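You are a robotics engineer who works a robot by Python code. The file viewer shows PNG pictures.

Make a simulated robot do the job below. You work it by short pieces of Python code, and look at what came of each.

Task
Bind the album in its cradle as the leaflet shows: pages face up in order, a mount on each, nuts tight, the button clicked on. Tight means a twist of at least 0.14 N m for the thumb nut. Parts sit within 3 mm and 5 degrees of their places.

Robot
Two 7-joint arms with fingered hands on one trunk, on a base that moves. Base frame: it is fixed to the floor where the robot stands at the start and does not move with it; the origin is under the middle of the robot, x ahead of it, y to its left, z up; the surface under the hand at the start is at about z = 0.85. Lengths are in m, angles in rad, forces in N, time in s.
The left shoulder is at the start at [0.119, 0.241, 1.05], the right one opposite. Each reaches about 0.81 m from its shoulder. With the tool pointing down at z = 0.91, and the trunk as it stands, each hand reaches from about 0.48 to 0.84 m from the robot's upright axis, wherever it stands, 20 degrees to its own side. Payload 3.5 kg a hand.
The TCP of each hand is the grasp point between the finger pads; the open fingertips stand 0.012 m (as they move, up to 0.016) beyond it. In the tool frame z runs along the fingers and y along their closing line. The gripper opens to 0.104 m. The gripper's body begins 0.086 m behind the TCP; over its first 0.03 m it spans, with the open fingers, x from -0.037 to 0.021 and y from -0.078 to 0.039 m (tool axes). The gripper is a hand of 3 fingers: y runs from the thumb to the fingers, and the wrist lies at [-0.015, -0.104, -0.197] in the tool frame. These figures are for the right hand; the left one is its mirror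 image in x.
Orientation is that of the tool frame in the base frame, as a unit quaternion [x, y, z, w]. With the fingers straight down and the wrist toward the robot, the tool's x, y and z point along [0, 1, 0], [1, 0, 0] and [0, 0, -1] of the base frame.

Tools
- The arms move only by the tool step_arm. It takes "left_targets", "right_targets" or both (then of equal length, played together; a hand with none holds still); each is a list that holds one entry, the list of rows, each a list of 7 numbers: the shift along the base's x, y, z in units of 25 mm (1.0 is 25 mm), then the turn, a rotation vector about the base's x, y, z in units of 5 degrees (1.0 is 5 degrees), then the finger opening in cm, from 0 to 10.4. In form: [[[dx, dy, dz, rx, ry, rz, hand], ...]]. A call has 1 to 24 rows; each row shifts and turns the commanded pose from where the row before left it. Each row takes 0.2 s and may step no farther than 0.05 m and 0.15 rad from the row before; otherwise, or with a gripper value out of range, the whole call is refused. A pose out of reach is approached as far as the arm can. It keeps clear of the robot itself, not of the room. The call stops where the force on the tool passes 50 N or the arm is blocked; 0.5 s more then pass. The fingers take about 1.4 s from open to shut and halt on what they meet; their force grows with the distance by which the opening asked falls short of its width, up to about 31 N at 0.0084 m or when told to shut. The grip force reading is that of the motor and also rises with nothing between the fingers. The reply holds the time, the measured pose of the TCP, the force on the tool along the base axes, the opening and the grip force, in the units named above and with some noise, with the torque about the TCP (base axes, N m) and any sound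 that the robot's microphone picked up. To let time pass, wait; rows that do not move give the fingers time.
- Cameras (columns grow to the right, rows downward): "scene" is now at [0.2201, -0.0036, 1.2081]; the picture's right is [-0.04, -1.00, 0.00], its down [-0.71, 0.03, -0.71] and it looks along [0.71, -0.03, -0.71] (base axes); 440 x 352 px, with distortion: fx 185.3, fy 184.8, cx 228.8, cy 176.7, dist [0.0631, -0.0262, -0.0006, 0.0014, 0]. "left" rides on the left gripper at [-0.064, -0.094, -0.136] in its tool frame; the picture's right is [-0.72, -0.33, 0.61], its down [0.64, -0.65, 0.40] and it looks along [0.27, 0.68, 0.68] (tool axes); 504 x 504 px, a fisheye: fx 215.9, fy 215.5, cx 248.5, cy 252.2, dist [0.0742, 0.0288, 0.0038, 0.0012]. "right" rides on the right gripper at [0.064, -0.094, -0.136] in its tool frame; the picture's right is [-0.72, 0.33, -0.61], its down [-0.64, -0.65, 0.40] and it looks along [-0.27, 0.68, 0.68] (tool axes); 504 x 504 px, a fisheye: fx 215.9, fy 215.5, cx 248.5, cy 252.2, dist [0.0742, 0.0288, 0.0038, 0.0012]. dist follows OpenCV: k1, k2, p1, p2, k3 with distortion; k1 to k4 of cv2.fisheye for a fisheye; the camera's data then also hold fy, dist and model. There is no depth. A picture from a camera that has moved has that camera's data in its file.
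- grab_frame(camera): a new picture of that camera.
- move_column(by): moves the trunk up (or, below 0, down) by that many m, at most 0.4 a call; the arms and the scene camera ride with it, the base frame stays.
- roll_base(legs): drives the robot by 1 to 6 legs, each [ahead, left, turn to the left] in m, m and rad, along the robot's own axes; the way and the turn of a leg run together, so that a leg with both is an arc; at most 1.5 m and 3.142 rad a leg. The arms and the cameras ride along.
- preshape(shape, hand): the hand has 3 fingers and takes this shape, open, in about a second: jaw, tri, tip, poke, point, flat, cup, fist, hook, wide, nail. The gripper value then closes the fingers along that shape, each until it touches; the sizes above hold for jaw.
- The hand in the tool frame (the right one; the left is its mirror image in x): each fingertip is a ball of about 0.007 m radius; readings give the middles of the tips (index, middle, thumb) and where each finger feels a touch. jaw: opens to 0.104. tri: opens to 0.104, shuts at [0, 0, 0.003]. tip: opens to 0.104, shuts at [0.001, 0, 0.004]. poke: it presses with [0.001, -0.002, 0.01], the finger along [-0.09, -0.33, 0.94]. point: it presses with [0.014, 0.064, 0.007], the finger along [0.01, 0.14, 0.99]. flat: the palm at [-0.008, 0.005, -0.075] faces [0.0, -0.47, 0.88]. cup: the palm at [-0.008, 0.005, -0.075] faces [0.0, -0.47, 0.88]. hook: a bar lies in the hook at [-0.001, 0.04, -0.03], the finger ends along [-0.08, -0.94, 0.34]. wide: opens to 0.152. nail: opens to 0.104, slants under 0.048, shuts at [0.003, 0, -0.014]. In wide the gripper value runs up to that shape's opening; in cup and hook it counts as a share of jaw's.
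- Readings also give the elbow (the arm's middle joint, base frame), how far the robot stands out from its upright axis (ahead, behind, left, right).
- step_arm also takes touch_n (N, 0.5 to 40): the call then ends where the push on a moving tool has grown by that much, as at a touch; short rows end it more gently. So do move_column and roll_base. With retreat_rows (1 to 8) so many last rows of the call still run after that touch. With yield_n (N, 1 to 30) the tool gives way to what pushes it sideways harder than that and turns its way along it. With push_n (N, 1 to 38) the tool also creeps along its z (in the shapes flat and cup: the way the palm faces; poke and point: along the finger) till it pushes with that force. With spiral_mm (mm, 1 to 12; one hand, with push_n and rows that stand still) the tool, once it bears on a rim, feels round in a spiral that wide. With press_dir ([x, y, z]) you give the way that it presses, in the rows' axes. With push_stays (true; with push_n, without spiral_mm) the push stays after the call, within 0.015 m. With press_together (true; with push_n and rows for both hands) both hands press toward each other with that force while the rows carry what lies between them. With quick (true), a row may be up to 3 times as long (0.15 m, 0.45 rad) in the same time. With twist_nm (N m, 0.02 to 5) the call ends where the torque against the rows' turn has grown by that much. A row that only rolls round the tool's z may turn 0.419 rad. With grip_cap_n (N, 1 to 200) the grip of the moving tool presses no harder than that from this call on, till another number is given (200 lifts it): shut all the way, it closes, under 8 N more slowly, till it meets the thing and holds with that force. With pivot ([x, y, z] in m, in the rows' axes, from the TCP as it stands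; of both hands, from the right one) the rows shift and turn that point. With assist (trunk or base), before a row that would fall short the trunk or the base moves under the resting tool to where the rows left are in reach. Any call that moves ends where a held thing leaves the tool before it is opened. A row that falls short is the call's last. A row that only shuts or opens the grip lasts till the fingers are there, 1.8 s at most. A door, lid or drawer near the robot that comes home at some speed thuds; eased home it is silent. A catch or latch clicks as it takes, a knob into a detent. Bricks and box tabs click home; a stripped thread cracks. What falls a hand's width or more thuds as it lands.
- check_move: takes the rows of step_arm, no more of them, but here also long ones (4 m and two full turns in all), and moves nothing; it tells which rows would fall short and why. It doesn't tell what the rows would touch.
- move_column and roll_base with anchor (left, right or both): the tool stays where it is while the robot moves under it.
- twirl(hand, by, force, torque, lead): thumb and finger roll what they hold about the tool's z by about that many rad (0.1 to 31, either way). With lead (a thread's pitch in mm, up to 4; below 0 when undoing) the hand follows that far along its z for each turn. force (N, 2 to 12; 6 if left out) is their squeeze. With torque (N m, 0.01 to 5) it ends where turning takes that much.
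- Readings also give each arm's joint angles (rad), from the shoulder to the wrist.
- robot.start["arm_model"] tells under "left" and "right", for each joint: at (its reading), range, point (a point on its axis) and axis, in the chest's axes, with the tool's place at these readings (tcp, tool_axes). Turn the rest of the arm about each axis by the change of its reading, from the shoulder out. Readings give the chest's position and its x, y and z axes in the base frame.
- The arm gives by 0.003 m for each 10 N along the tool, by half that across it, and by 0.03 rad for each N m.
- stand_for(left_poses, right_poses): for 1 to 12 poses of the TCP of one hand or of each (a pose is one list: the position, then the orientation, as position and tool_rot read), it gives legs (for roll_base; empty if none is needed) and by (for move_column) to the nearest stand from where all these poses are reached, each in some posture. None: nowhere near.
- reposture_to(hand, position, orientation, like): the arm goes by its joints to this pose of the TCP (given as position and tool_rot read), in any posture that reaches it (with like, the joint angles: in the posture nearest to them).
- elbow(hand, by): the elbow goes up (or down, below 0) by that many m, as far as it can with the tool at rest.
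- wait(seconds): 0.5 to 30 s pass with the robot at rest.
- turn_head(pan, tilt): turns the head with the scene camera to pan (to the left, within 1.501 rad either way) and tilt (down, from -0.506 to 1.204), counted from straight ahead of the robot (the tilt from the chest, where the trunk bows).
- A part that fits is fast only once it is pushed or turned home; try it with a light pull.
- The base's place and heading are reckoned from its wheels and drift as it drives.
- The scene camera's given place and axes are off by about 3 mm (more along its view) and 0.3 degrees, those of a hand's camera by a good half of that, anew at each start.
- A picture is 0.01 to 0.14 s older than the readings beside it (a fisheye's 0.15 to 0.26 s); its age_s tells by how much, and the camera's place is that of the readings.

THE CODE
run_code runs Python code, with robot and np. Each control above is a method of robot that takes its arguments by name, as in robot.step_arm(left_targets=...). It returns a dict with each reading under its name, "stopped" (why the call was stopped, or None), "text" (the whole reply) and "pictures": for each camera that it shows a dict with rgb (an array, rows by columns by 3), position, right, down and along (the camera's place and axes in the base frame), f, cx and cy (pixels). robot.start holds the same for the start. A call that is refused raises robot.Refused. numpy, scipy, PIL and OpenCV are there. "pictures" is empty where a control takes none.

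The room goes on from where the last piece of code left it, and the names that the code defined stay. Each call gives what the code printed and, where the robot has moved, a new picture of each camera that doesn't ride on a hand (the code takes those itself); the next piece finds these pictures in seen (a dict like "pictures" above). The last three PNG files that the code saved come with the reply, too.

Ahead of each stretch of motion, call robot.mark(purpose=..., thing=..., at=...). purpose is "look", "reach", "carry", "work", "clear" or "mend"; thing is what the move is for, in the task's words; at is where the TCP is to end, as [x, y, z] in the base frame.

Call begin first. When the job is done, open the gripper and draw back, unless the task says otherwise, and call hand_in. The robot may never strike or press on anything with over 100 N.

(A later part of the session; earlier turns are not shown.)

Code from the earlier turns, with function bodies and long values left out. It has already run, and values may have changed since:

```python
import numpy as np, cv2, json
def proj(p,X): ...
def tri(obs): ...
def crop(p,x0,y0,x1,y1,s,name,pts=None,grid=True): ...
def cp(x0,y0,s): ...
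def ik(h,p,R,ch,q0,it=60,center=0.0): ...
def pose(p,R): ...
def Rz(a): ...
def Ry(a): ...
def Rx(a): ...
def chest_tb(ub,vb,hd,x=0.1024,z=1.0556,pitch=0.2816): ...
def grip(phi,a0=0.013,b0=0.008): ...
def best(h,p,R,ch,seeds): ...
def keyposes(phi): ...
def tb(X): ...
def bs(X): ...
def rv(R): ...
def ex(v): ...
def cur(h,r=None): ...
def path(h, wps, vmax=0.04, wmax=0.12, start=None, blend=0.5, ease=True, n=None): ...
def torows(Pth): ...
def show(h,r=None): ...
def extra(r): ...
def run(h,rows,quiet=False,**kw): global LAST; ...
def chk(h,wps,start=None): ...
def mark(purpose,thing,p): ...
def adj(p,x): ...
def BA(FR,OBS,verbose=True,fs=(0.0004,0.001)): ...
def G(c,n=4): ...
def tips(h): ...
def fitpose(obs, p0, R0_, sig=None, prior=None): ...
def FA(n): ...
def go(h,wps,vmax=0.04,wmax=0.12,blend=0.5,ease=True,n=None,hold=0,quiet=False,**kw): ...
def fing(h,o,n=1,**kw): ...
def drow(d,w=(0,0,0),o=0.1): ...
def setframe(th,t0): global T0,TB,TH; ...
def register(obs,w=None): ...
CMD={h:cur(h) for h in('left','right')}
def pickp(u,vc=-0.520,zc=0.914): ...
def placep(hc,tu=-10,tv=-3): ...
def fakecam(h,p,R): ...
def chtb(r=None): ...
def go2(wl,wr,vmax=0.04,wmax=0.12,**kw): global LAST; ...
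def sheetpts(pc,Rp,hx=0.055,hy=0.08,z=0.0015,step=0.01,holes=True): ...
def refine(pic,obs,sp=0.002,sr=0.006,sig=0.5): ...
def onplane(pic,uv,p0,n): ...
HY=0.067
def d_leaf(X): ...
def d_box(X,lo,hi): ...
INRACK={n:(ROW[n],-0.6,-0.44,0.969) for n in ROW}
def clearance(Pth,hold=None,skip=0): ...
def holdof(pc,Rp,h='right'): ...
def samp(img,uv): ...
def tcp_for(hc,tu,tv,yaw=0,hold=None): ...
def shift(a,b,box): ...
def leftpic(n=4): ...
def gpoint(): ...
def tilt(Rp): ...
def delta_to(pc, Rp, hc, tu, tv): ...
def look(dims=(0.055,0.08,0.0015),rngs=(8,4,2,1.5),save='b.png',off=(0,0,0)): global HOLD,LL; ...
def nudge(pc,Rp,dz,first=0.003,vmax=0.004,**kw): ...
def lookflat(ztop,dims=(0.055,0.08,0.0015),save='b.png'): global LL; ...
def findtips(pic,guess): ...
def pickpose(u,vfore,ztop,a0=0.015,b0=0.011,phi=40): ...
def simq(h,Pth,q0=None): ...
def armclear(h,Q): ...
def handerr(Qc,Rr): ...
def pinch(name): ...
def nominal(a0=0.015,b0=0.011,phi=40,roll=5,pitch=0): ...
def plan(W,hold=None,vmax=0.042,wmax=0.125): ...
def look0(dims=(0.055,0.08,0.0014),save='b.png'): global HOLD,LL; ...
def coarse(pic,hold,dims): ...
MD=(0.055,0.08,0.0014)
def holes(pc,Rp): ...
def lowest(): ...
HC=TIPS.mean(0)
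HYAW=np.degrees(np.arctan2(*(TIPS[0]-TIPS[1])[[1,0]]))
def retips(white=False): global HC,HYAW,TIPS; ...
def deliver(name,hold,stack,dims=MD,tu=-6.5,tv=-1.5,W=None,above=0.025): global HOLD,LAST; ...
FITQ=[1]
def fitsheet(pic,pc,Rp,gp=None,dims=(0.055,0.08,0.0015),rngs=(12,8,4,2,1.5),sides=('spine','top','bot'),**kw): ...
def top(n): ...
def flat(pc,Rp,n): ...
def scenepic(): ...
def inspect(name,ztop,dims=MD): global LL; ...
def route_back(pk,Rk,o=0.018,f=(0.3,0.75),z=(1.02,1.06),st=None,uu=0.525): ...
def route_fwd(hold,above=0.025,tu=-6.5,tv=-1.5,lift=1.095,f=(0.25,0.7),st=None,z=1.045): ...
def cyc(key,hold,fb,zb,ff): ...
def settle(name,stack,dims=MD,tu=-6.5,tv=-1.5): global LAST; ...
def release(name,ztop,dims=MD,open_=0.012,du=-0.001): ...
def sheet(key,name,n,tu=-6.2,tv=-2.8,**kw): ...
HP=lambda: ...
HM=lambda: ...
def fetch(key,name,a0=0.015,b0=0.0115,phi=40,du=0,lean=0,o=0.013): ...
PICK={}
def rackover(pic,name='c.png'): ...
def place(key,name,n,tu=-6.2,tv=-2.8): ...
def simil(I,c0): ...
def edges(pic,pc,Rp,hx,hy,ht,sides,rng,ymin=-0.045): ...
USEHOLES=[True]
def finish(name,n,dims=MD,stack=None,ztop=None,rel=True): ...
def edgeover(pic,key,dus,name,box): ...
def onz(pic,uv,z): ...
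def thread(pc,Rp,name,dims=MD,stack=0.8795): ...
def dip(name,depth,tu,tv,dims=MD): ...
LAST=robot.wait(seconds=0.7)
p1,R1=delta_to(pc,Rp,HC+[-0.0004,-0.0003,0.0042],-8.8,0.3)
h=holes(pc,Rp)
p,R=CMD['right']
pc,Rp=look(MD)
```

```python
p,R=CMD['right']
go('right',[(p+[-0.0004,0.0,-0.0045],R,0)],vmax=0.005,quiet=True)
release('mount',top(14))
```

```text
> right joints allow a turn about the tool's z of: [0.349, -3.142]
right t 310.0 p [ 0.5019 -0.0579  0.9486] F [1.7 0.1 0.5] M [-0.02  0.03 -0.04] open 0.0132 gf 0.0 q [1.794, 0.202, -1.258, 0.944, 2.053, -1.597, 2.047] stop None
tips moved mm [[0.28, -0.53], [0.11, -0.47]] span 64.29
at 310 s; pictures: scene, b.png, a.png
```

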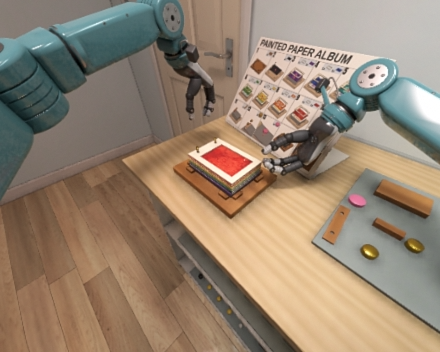

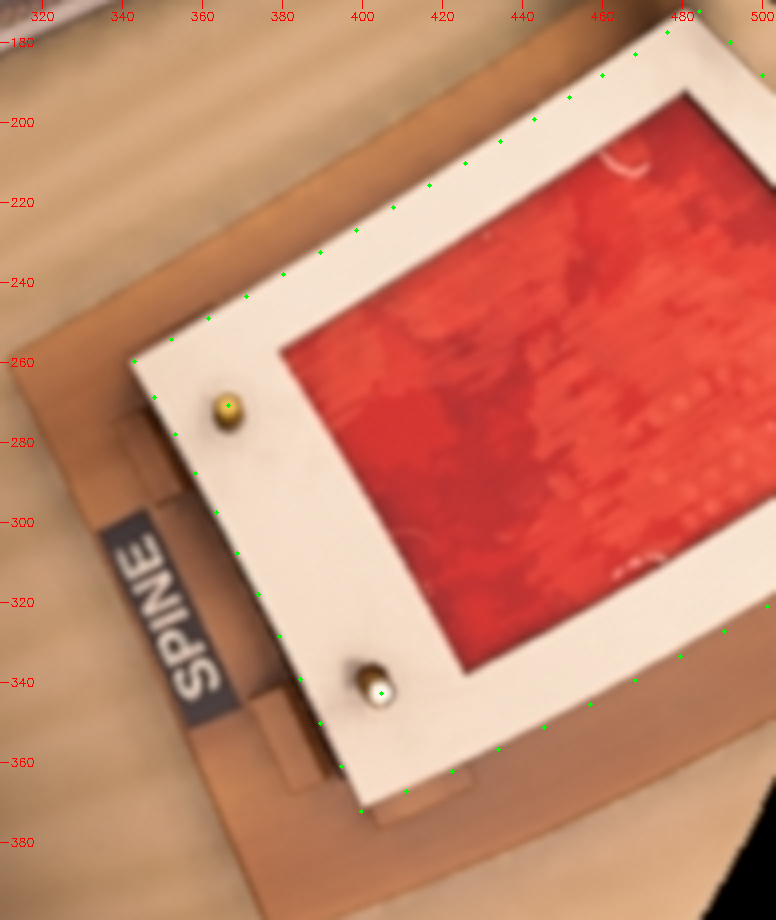

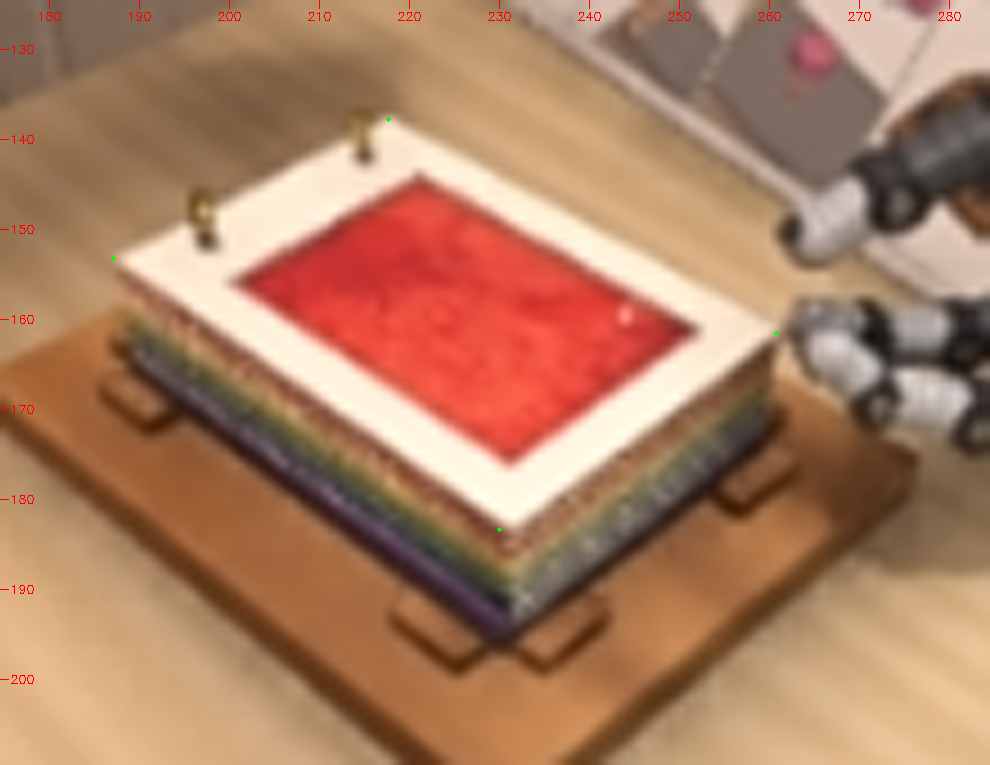

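```python
crop(PICK['orange'],160,175,310,275,7,'a.png')
crop(PICK['m6'],25,195,145,305,9,'b.png')
crop(PICK['red'],190,155,310,245,9,'c.png')
```

```text
at 310 s; pictures: a.png, b.png, c.png
```

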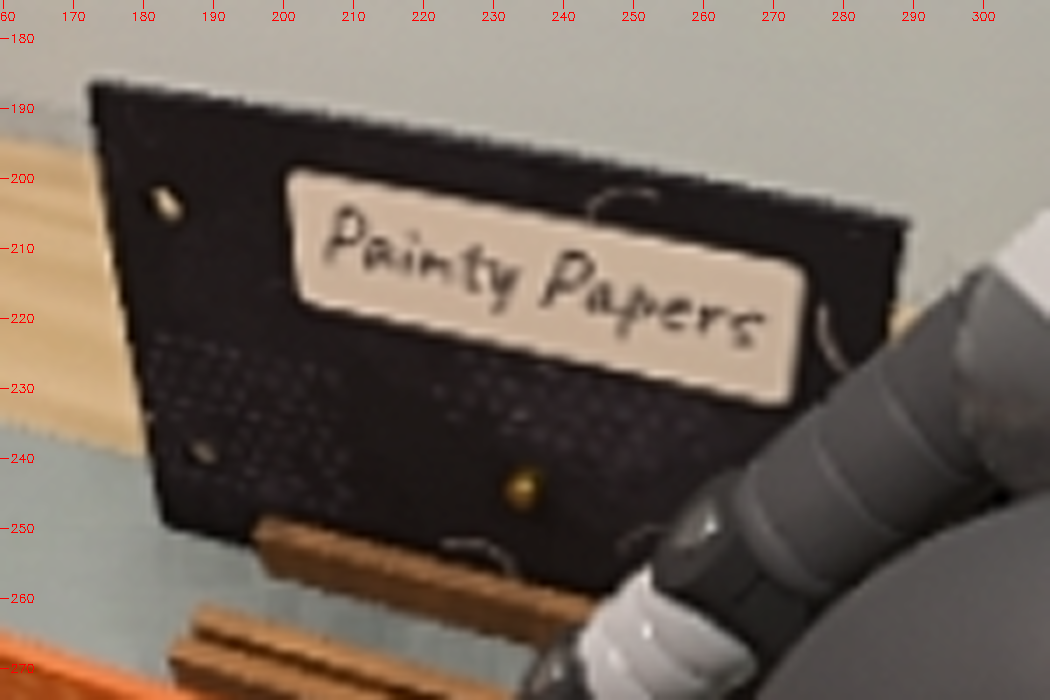

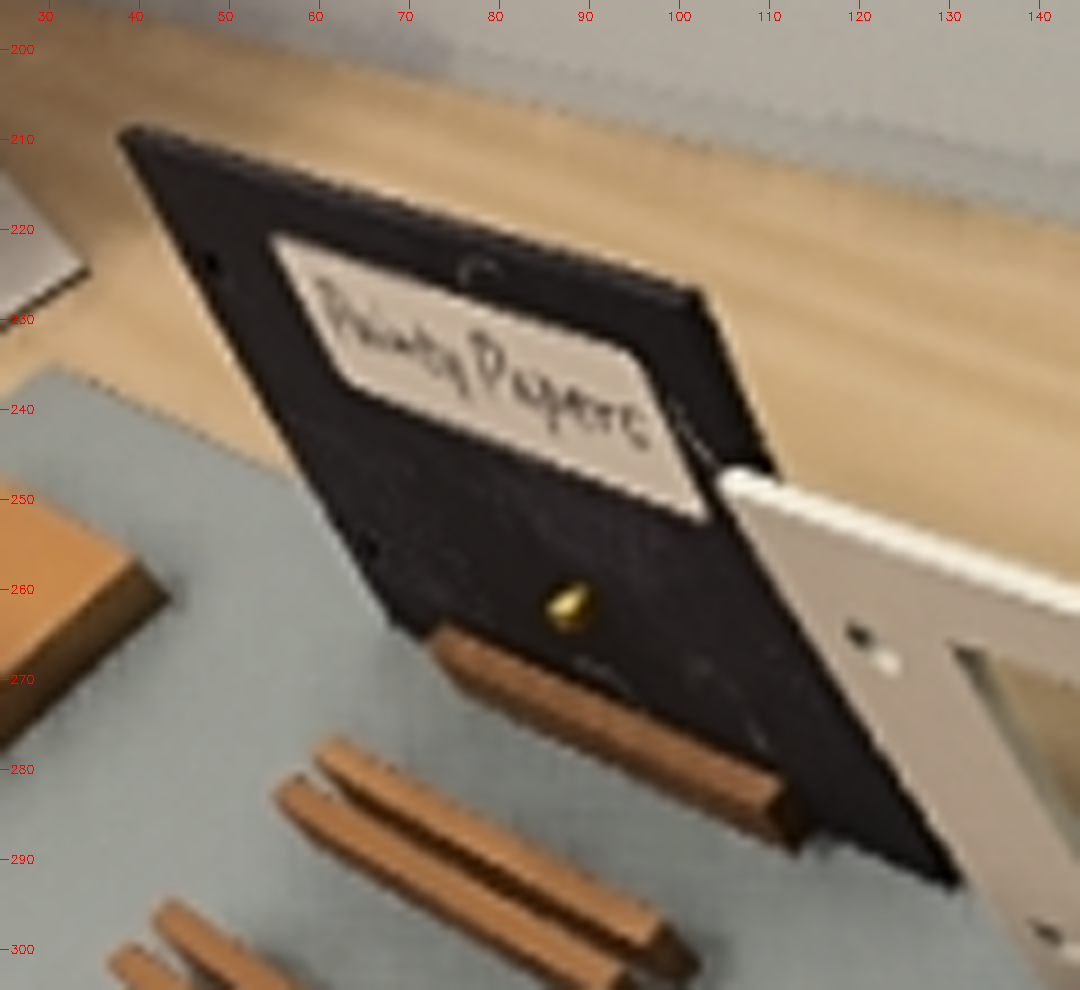

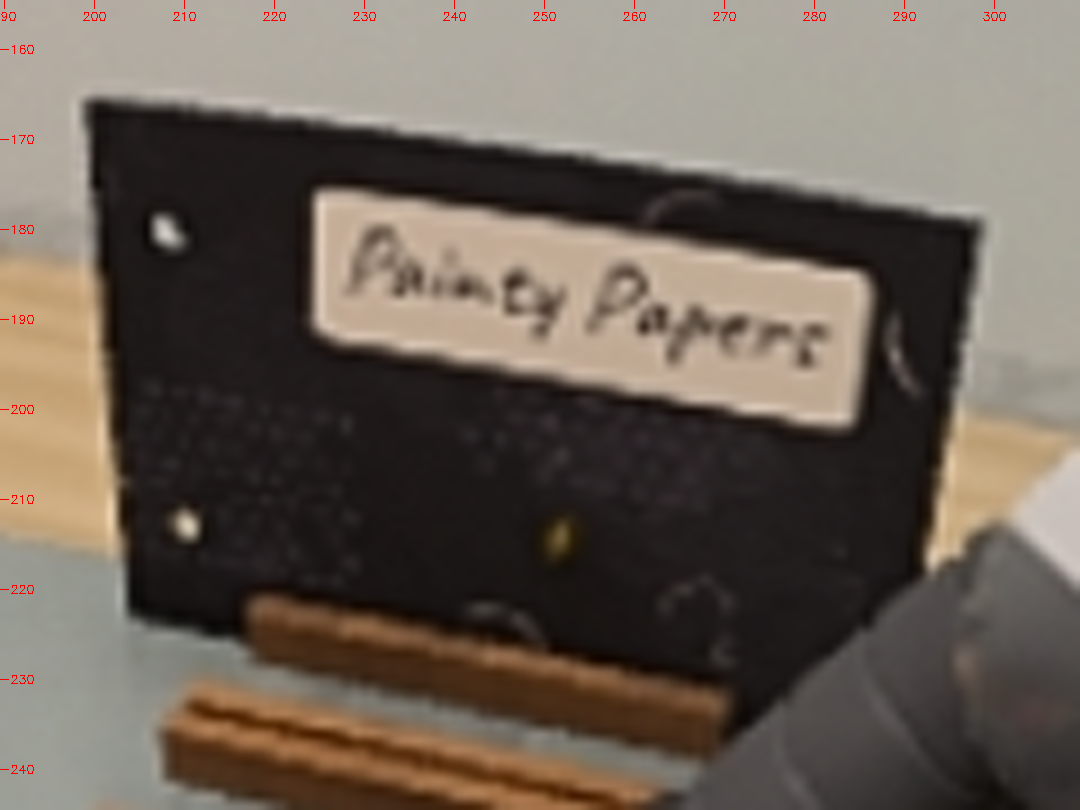

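```python
A=lambda x,y: np.array(cp(160,175,7)(x,y)); B=lambda x,y: np.array(cp(25,195,9)(x,y)); C=lambda x,y: np.array(cp(190,155,9)(x,y))
o,m,r=PICK['orange'],PICK['m6'],PICK['red']
pts={'top spine(back)':[(o,A(89,80)),(m,B(133,124)),(r,C(85,99))],
'top fore(back)':[(o,A(912,219)),(m,B(702,288)),(r,C(984,221))],
'bot spine(front)':[(o,A(165,522)),(m,B(392,622)),(r,C(131,615))],
'hole top':[(o,A(167,203)),(m,B(212,264)),(r,C(168,231))],
'hole bot':[(o,A(203,450)),(m,B(371,548)),(r,C(186,524))],
'stud':[(o,A(522,490)),(m,B(568,608)),(r,C(559,539))],
'lab tl':[(o,A(286,167)),(m,B(268,232)),(r,C(312,186))],
'lab tr':[(o,A(807,264)),(m,B(634,350)),(r,C(875,272))],
'lab bl':[(o,A(300,302)),(m,B(343,385)),(r,C(312,338))],
'lab br':[(o,A(790,411)),(m,B(712,524)),(r,C(856,433))]}
COV={}
for k,ob in pts.items():
    X,e=tri(ob); COV[k]=tb(X); print(k,tb(X),np.array(e).tolist())
print(onz(m,B(958,888),0.858))
```

```text
top spine(back) [ 0.7516 -0.4341  0.9719] [[-0.1, -0.4], [0.1, 0.5], [0.0, -0.1]]
top fore(back) [ 0.7514 -0.6008  0.9724] [[-0.2, -0.9], [0.1, 0.6], [0.2, 0.2]]
bot spine(front) [ 0.739  -0.4369  0.8608] [[-0.2, -0.4], [0.1, 0.5], [0.1, -0.1]]
hole top [ 0.7446 -0.4532  0.9501] [[-0.2, -0.6], [0.2, 0.7], [0.1, -0.1]]
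hole bot [ 0.7402 -0.4525  0.8866] [[-0.1, -0.2], [0.1, 0.3], [0.1, -0.1]]
stud [ 0.7378 -0.5329  0.9015] [[0.0, -0.9], [0.1, 0.7], [-0.1, 0.1]]
lab tl [ 0.7467 -0.4822  0.9617] [[0.1, -0.4], [0.0, 0.4], [-0.1, 0.0]]
lab tr [ 0.7468 -0.5844  0.9619] [[-0.1, -0.7], [0.1, 0.5], [0.1, 0.2]]
lab bl [ 0.7438 -0.4823  0.9319] [[-0.3, -0.5], [0.1, 0.3], [0.2, 0.1]]
lab br [ 0.7439 -0.5848  0.9319] [[0.0, -1.1], [0.0, 0.8], [-0.0, 0.3]]
[ 0.7413 -0.5992  0.858 ]
at 310 s; pictures: none, as the robot has not moved
```

```python
def pinch(name,cap=200):
    fing('right',0.0,1,quiet=True,grip_cap_n=cap)
    for i in range(3):
        T=LAST.get('right_touch',[])
        if sum(isinstance(t,list) for t in T)==3 and LAST['right_finger_force']>min(27,cap-2): break
        fing('right',0.0,2,quiet=True)
    print('pinch',i,LAST.get('right_touch'),LAST['right_finger_force'],LAST['right_opening'],LAST['time'])
INRACK['black']=(0.7402,-0.6005,-0.436,0.9725)
CD=(0.057,0.082,0.002)
ok=fetch('black','front cover',a0=0.017,b0=0.013,du=0.0,lean=0.0075,o=0.017)
print(ok)
```

```text
17 rows {'hand-leaf': (0.052, 1), 'hand-rack': (-0.006, 16), 'hand-table': (0.03, 1)} 
 arm {'leaf': (0.092, 0), 'rack': (0.206, 17), 'table': (0.189, 0)}
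every row is in reach
right fingertips at the last pose, as now bent (base frame): [[0.864, -0.387, 0.962], [0.867, -0.399, 0.951], [0.838, -0.399, 0.959]]
  > right joints allow a turn about the tool's z of: [1.92, -1.396]
right t 314.5 p [ 0.7424 -0.5873  0.9616] F [ 0.2 -0.5  0.3] M [-0.02  0.04  0.01] open 0.0142 gf 0.1 q [1.63, 1.663, -1.19, 1.517, 1.951, -0.888, 0.48] stop None
err [ 0.6795 -1.8832 -0.2812] elbow [ 0.3677 -0.7899  1.062 ]
pinch 0 [[0.0053, 0.0016, 0.0038], [-0.0117, 0.002, 0.0035], [0.0002, -0.002, 0.0021]] 31.1 0.0 316.0
True
at 316 s; pictures: scene, c.png
```

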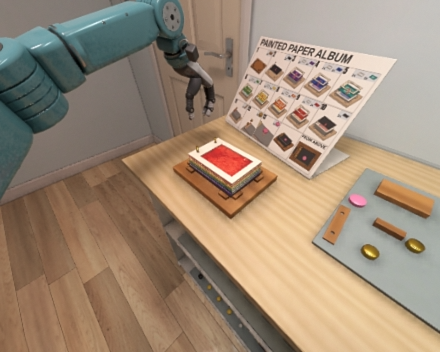

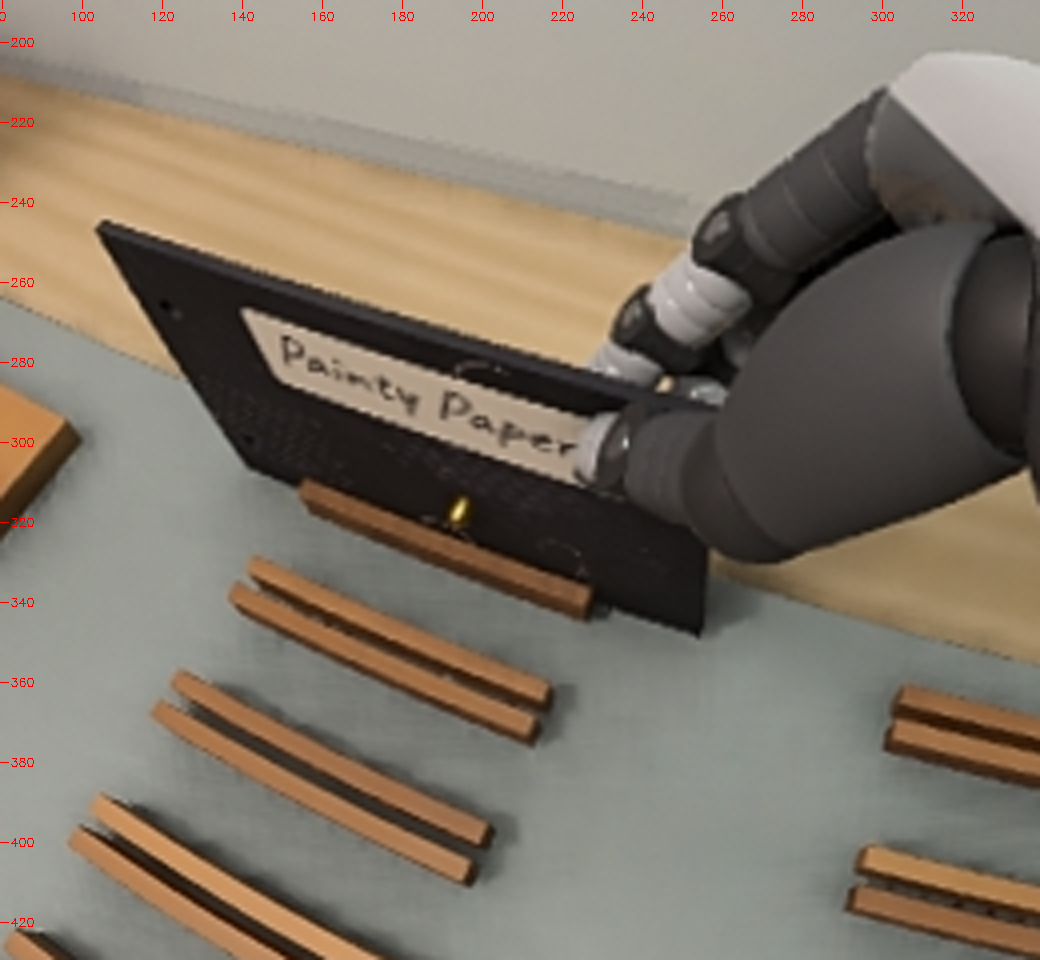

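```python
tu,tv=-7.0,-1.5
HOLD=(np.array([0.016,-0.002,0.079]),HP()[1])
p,R=CMD['right']; p1,R1=tcp_for(HC+[0,0,0.035],tu,tv,HYAW,HOLD); w=rv(R1@R.T); F=lambda t: ex(t*w)@R
W=[([p[0]-0.001,p[1]+0.002,p[2]+0.05],R,0),([0.655,-0.46,1.05],F(0.18),0),([0.54,-0.27,1.04],F(0.7),0),(p1+[0.006,-0.06,0.015],F(0.96),0),(p1,R1,0)]
Pth=path('right',W,0.038,0.11,start=(*CMD['right'],0)); ac=armclear('right',simq('right',Pth))
if plan(W,HOLD,0.038,0.11) and min(v[0] for v in ac.values())>0.068:
    mark('carry','front cover',p1-[0,0,0.03])
    go('right',W,vmax=0.038,wmax=0.11,quiet=True); extra(LAST); show('right'); print('elbow',tb(LAST['right_elbow']))
    USEHOLES[0]=False; pc,Rp=look0(CD,'a.png'); crop(G('right',2),80,190,340,430,4,'c.png')
```

```text
21 rows {'hand-leaf': (0.047, 21), 'hand-rack': (0.945, 1), 'hand-table': (0.055, 21), 'sheet-leaf': (0.114, 11), 'sheet-rack': (0.999, 21), 'sheet-table': (-0.014, 1)} 
 arm {'leaf': (0.102, 21), 'rack': (1.0, 0), 'table': (0.195, 19)}
every row is in reach
right fingertips at the last pose, as now bent (base frame): [[0.486, 0.102, 0.98], [0.479, 0.087, 0.981], [0.484, 0.098, 0.993]]
  > right_touch: [[0.006, 0.002, 0.0043], [-0.0111, 0.0015, 0.0034], [-0.0005, -0.002, 0.0015]]
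  > right joints allow a turn about the tool's z of: [0.175, -2.967]
right t 320.7 p [ 0.5028 -0.0232  0.9848] F [-0.4 -0.  -0.4] M [-0.03 -0.02 -0.03] open 0.0 gf 31.1 q [1.847, 0.106, -1.229, 0.794, 2.089, -1.562, 1.99] stop None
elbow [ 0.4956 -0.3863  1.0568]
coarse [101, 101, 100, 100, 100, 98]
fit n 69 inl 62 med 0.08 gp [ 44.9 -63.    0. ]
shift (array([0.94, 0.18], dtype=float32), 0.865) holes-tips mm [[0.79, -0.78, 37.27], [1.09, -1.17, 37.55]] tilt [-5.78  0.25  0.59] hold [ 0.0166 -0.0045  0.0775] [ 3.7122 -2.1653  1.0829]
at 321 s; pictures: scene, a.png, c.png
```

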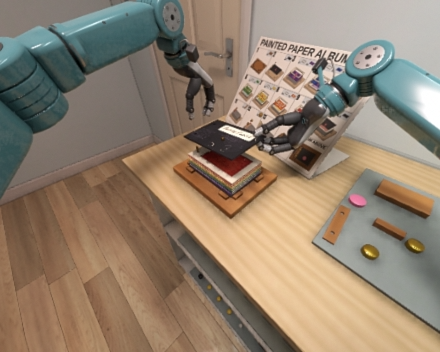

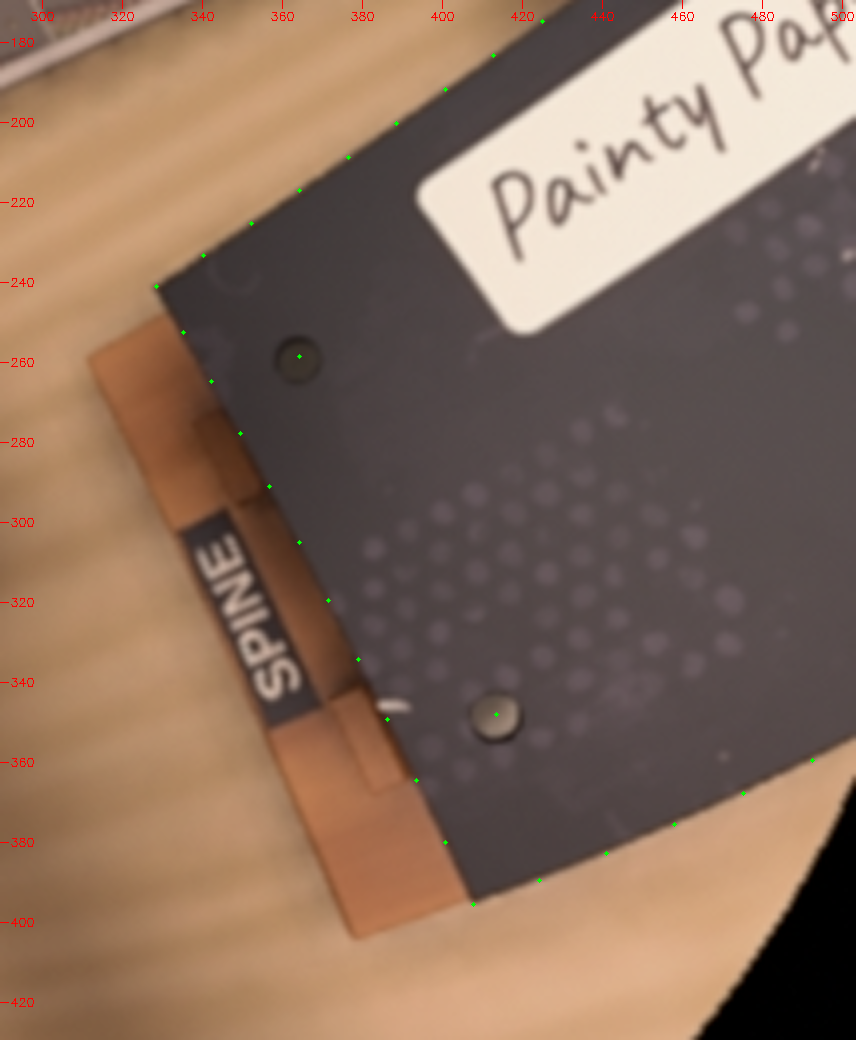

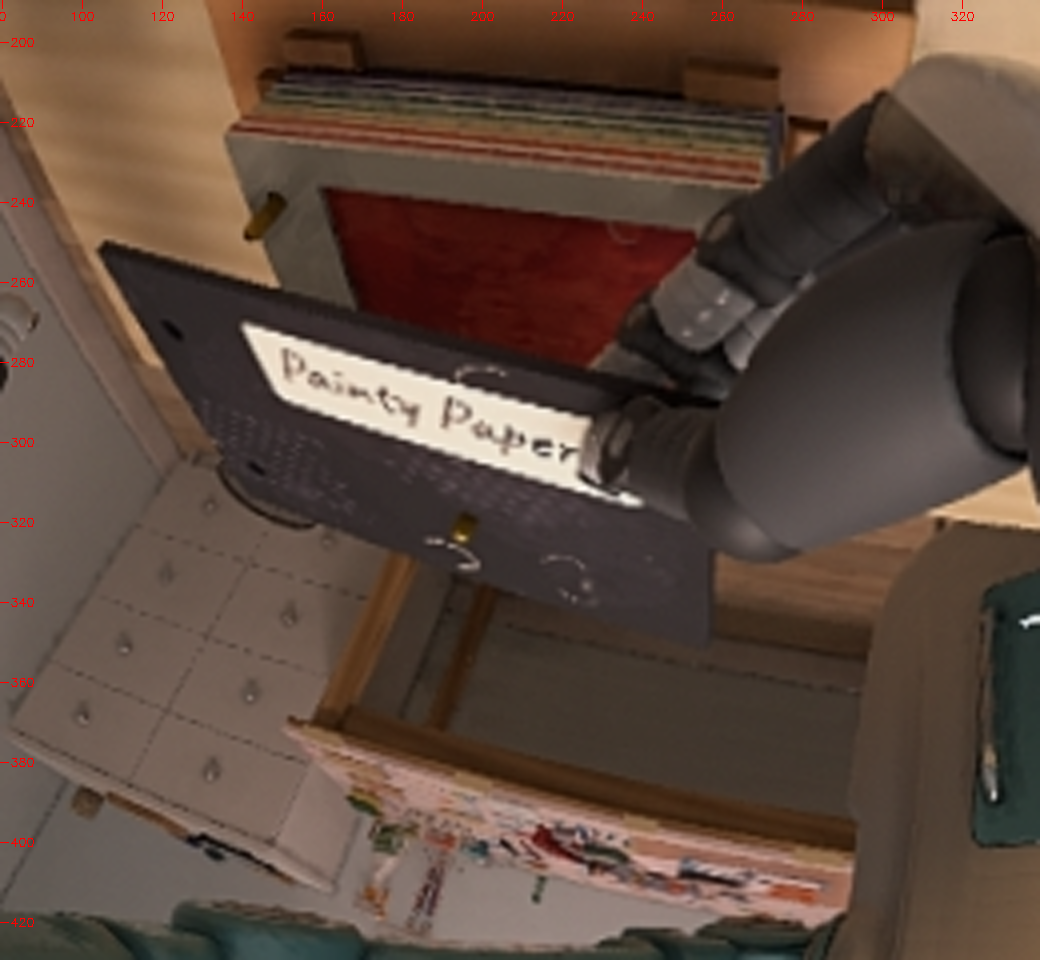

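```python
LL=leftpic()
Q=dict(LL); Q['rgb']=np.clip(LL['rgbf']*2.4,0,255).astype(np.uint8)
a=np.arange(12)*np.pi/6
ring=np.vstack([np.array([sx*0.032,HY,0.002])+0.0038*np.c_[np.cos(a),np.sin(a),0*a] for sx in (1,-1)])
uv=proj(LL,bs(pc+ring@Rp.T))
crop(Q,345,240,385,280,20,'a.png',uv); crop(Q,393,328,433,368,20,'b.png',uv)
for dims in [(0.057,0.082,0.002),(0.0575,0.082,0.002),(0.058,0.083,0.002),(0.0565,0.082,0.002)]:
    pc2,Rp2=fitsheet(LL,pc,Rp,gpoint(),dims=dims,rngs=(2,1.5)); print(dims,np.round(holes(pc2,Rp2)*1000,1).tolist(),tilt(Rp2))
```

```text
fit n 69 inl 62 med 0.11 gp [ 44.9 -63.    0.2]
(0.057, 0.082, 0.002) [[0.9, -0.8, 37.1], [1.2, -1.1, 37.7]] [-5.82  0.53  0.58]
fit n 69 inl 60 med 0.1 gp [ 45.4 -63.2   0.3]
(0.0575, 0.082, 0.002) [[0.4, -0.7, 36.5], [0.7, -1.2, 35.5]] [-5.84 -0.93  0.57]
fit n 70 inl 58 med 0.09 gp [ 45.7 -62.3   0.8]
(0.058, 0.083, 0.002) [[0.1, -1.6, 35.9], [0.4, -2.2, 33.7]] [-5.86 -1.9   0.56]
fit n 69 inl 62 med 0.12 gp [ 44.7 -62.9  -0.6]
(0.0565, 0.082, 0.002) [[1.0, -0.9, 38.3], [1.3, -1.2, 39.4]] [-5.7   1.01  0.62]
at 321 s; pictures: a.png, b.png
```

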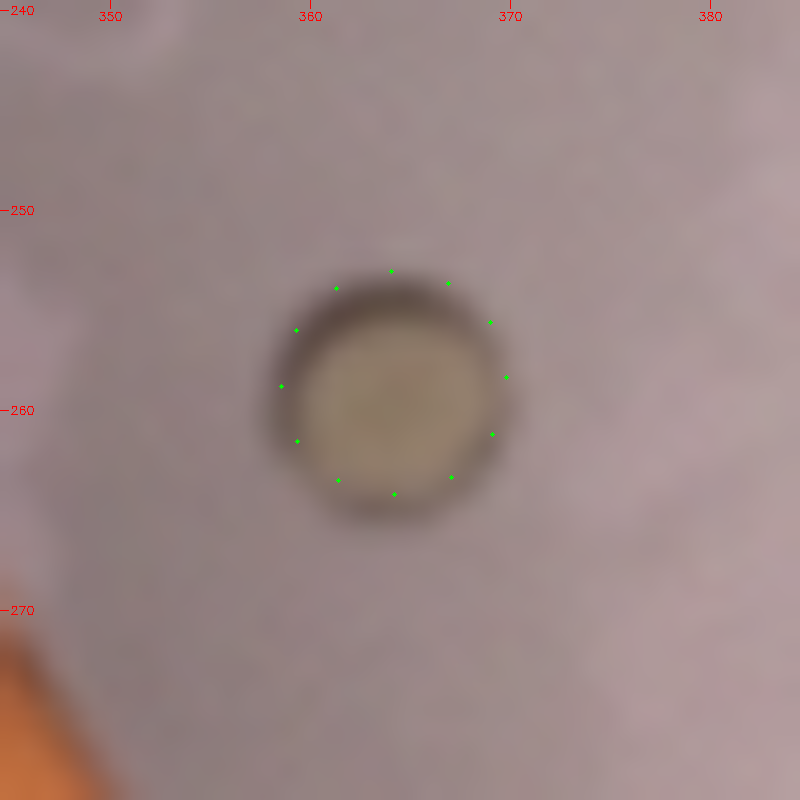

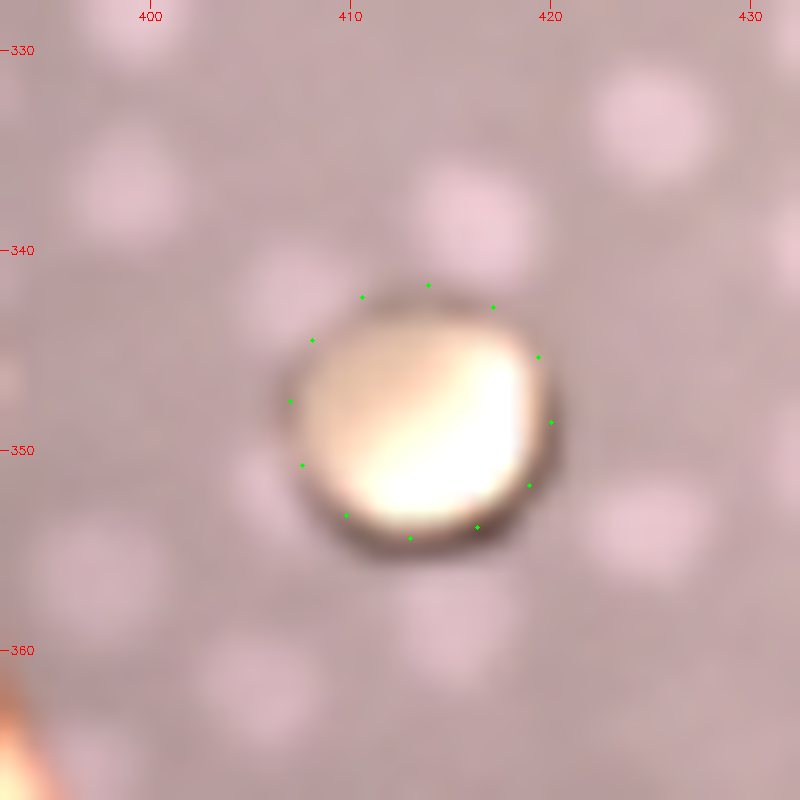

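```python
CD=(0.0573,0.0818,0.002); USEHOLES[0]=False
okc=settle('front cover',top(14),CD,-8.2,-1.0); print(okc,lowest())
```

```text
coarse [102, 100, 100, 100, 99, 99]
fit n 69 inl 62 med 0.08 gp [ 45.2 -63.3   0.3]
shift (array([0.94, 0.2 ], dtype=float32), 0.865) holes-tips mm [[0.66, -0.58, 36.73], [0.95, -0.96, 36.41]] tilt [-5.85 -0.29  0.54] hold [ 0.0167 -0.0038  0.0779] [ 3.2623 -2.1098  0.7865]
{'leaf': (0.083, 6), 'rack': (1.0, 0), 'table': (0.181, 6)} (0.028, 6)
fit n 73 inl 65 med 0.08 gp [ 45.4 -63.6   0.1]
shift (array([0.81, 0.16], dtype=float32), 0.918) holes-tips mm [[-2.66, -1.21, 3.11], [-2.35, -2.26, 2.96]] tilt [-8.87 -0.14  1.14]
fit n 73 inl 62 med 0.08 gp [ 46.6 -63.8   0.7]
shift (array([0.85, 0.18], dtype=float32), 0.919) holes-tips mm [[-3.21, -0.77, 3.5], [-2.88, -2.03, 2.27]] tilt [-8.85 -1.12  1.18]
fit n 74 inl 61 med 0.11 gp [ 46.2 -64.3   1.3]
shift (array([0.85, 0.17], dtype=float32), 0.904) holes-tips mm [[0.11, 0.17, 4.15], [0.43, 0.12, 2.41]] tilt [-9.23 -1.58  0.01]
fit n 75 inl 62 med 0.09 gp [ 45.6 -65.5  -0.5]
shift (array([0.72, 0.23], dtype=float32), 0.901) holes-tips mm [[0.23, 1.36, -2.73], [0.56, 1.17, -4.69]] tilt [-8.37 -1.77  0.13]
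room 0.0015109002503138746
right t 324.0 p [ 0.5019 -0.0229  0.951 ] F [-0.  -1.8 -0.8] M [-0.   -0.02 -0.02] open 0.0 gf 30.9 q [1.799, 0.117, -1.253, 0.84, 2.042, -1.525, 2.012] stop None
SHALLOW
False [0.933  0.9343 0.9493 0.9059 0.9075]
at 324 s; pictures: scene, a.png, b.png
```

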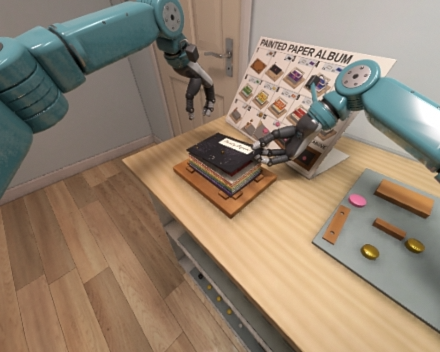

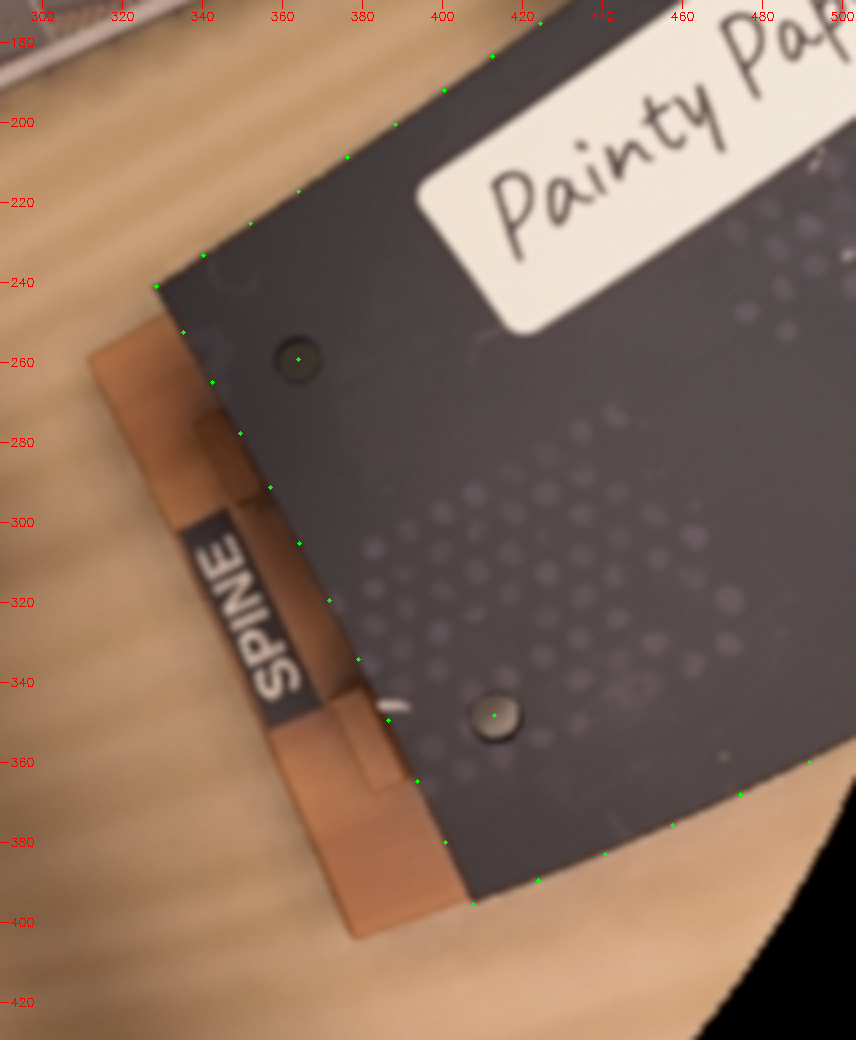

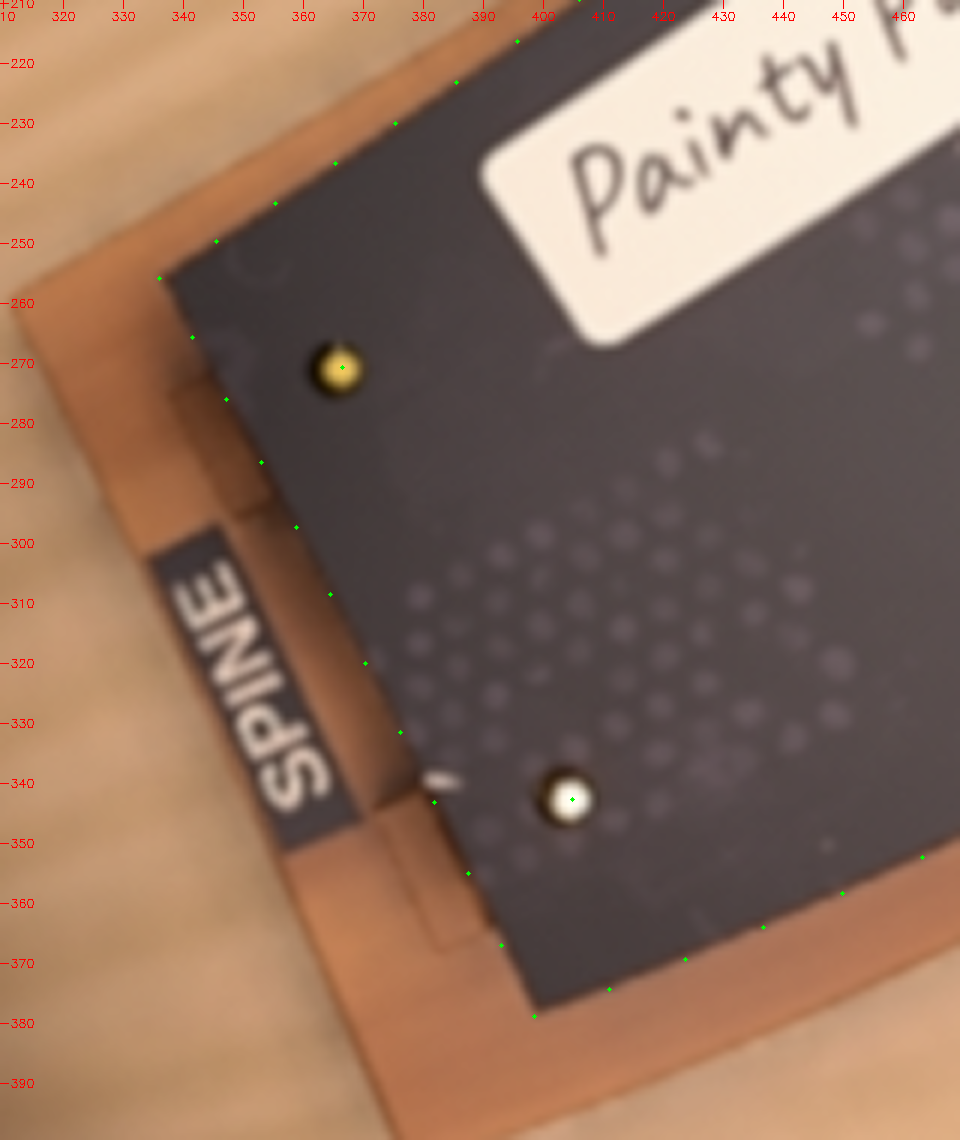

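```python
p,R=CMD['right']; mark('work','front cover',p+[0,-0.0007,-0.0045])
go('right',[(p+[-0.0002,-0.0007,-0.0045],R,0)],vmax=0.005,quiet=True); show('right')
USEHOLES[0]=False; pc,Rp=look(CD); h=holes(pc,Rp)
if (h[:,2]<-0.0045).all():
    mark('clear','front cover',CMD['right'][0]+[-0.002,-0.042,0.0])
    fing('right',0.013,1,quiet=True)
    go('right',[(CMD['right'][0]+[-0.002,-0.042,0.0],None,0.015)],vmax=0.010,quiet=True); extra(LAST); show('right')
    inspect('front cover',top(14)+0.004,CD)
```

```text
right t 324.8 p [ 0.5034 -0.0233  0.9466] F [-0.9  0.3 -1.5] M [ 0.01 -0.02 -0.06] open 0.0 gf 30.8 q [1.791, 0.12, -1.253, 0.843, 2.04, -1.52, 2.009] stop None
fit n 75 inl 66 med 0.1 gp [ 46.6 -64.8  -0. ]
shift (array([0.75, 0.21], dtype=float32), 0.901) holes-tips mm [[0.53, 0.67, -3.7], [0.82, 0.59, -4.06]] tilt [-6.84 -0.32  0.26]
at 325 s; pictures: scene, b.png
```

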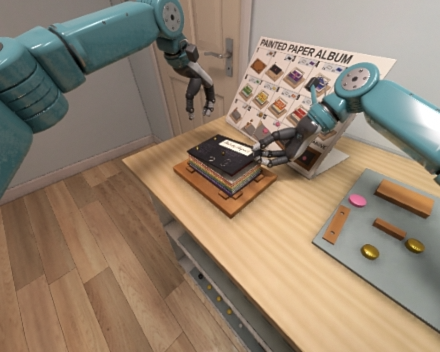

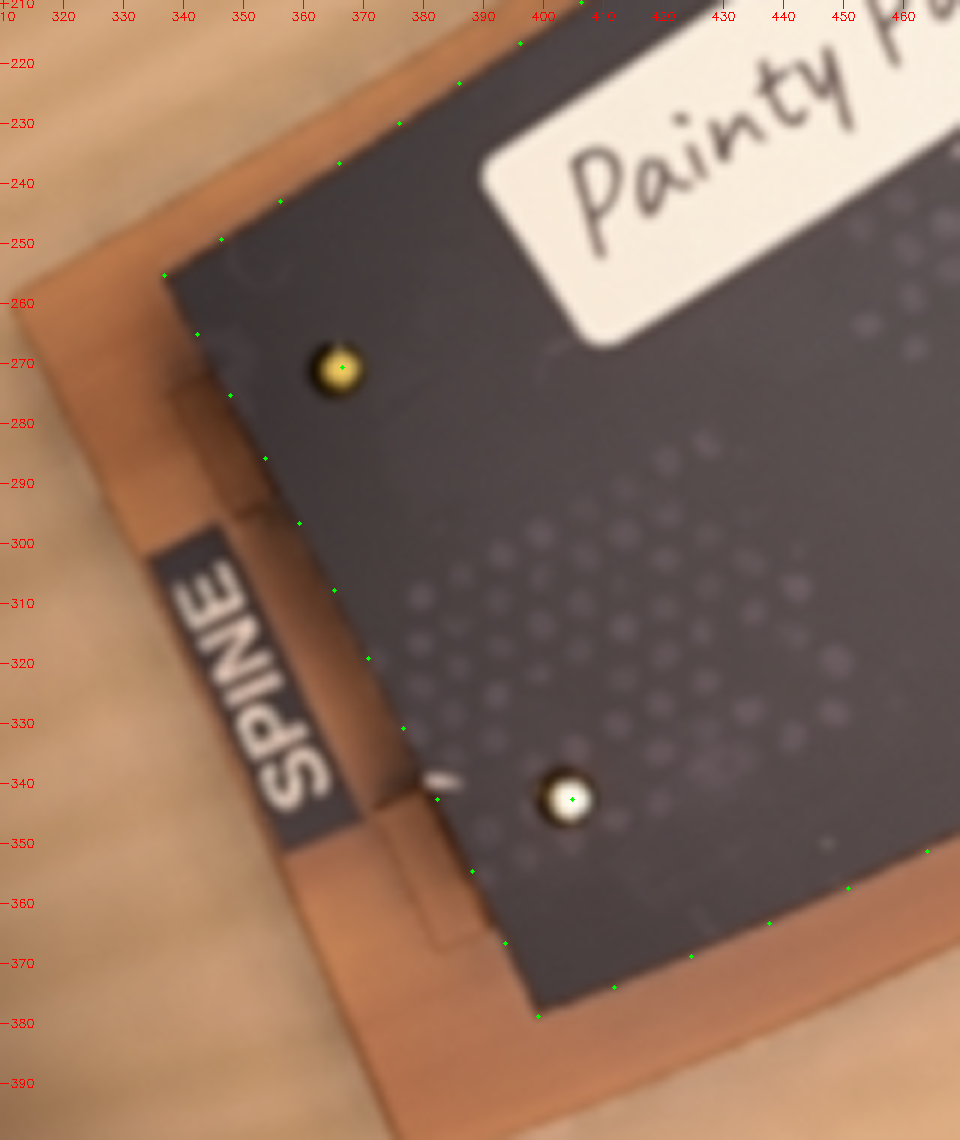

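```python
Q=G('right',2); crop(Q,90,200,290,360,5,'c.png')
S=G('scene',3); crop(S,175,120,285,205,9,'a.png',proj(S,bs(pc+np.array([[a*CD[0],b*CD[1],CD[2]] for a in(-1,1) for b in(-1,1)])@Rp.T)))
```

```text
at 325 s; pictures: c.png, a.png
```

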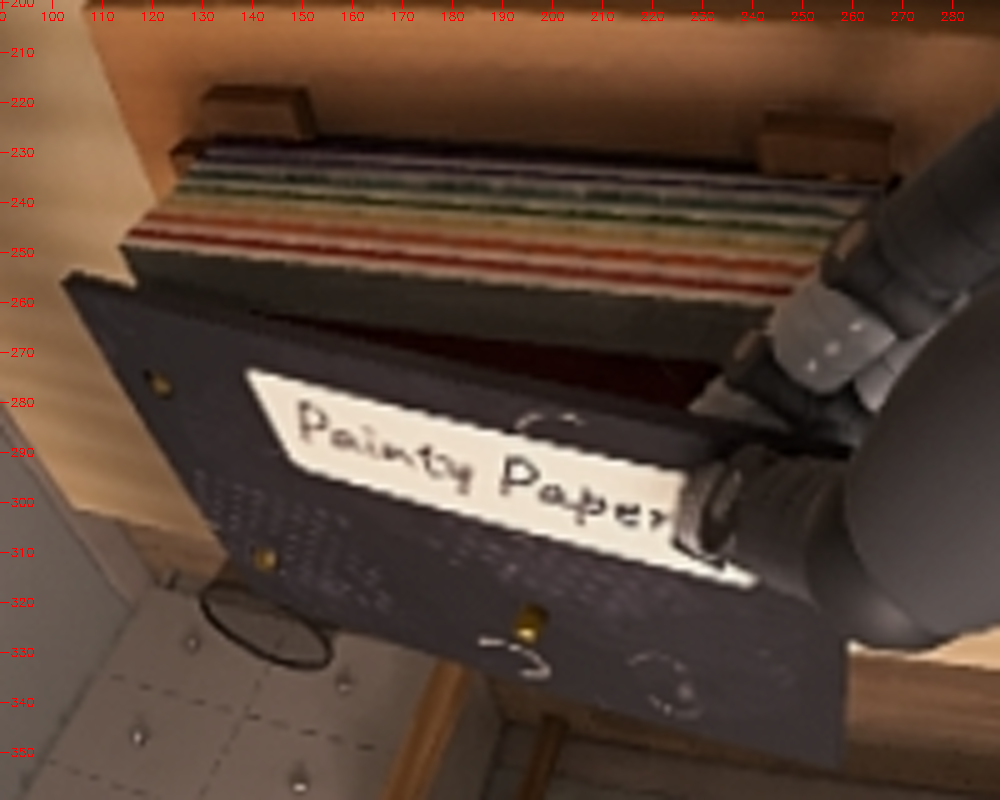

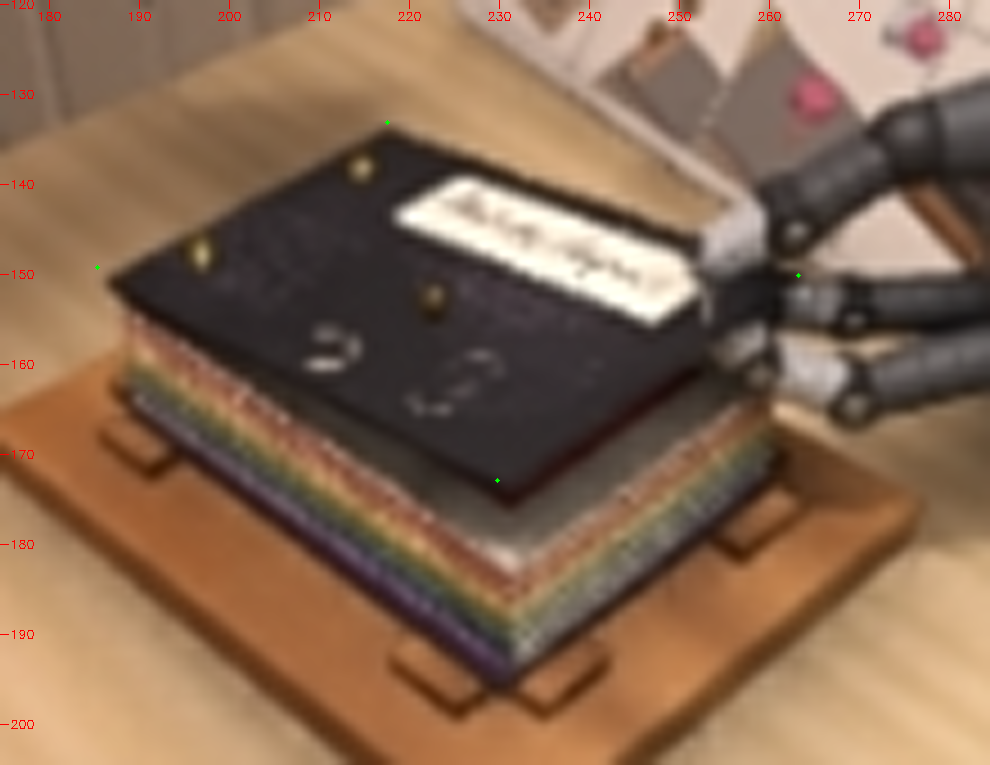

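```python
mark('clear','front cover',CMD['right'][0]+[-0.002,-0.042,0.0])
go('right',[(CMD['right'][0]+[-0.0007,-0.0008,0.0],None,0)],n=1,ease=False,quiet=True)
fing('right',0.013,2,quiet=True); show('right')
Q=G('right',1); crop(Q,90,200,290,360,5,'c.png')
go('right',[(CMD['right'][0]+[-0.001,-0.041,0.0],None,0.015)],vmax=0.010,quiet=True); extra(LAST); show('right')
inspect('front cover',top(14)+0.004,CD)
```

```text
right t 327.0 p [ 0.5015 -0.0243  0.9499] F [-0.6 -0.8  6.3] M [-0.16 -0.01  0.  ] open 0.0143 gf 0.0 q [1.792, 0.124, -1.253, 0.85, 2.042, -1.522, 2.016] stop None
  > right joints allow a turn about the tool's z of: [0.524, -3.142]
right t 328.6 p [ 0.5006 -0.0648  0.9455] F [ 0.7  0.5 -0.9] M [-0.01  0.   -0.01] open 0.0147 gf 0.0 q [1.763, 0.3, -1.267, 1.108, 2.068, -1.482, 2.087] stop None
tips moved mm [[-0.17, 0.38], [-0.01, 0.5]] span 64.13
at 329 s; pictures: scene, c.png, b.png, a.png
```

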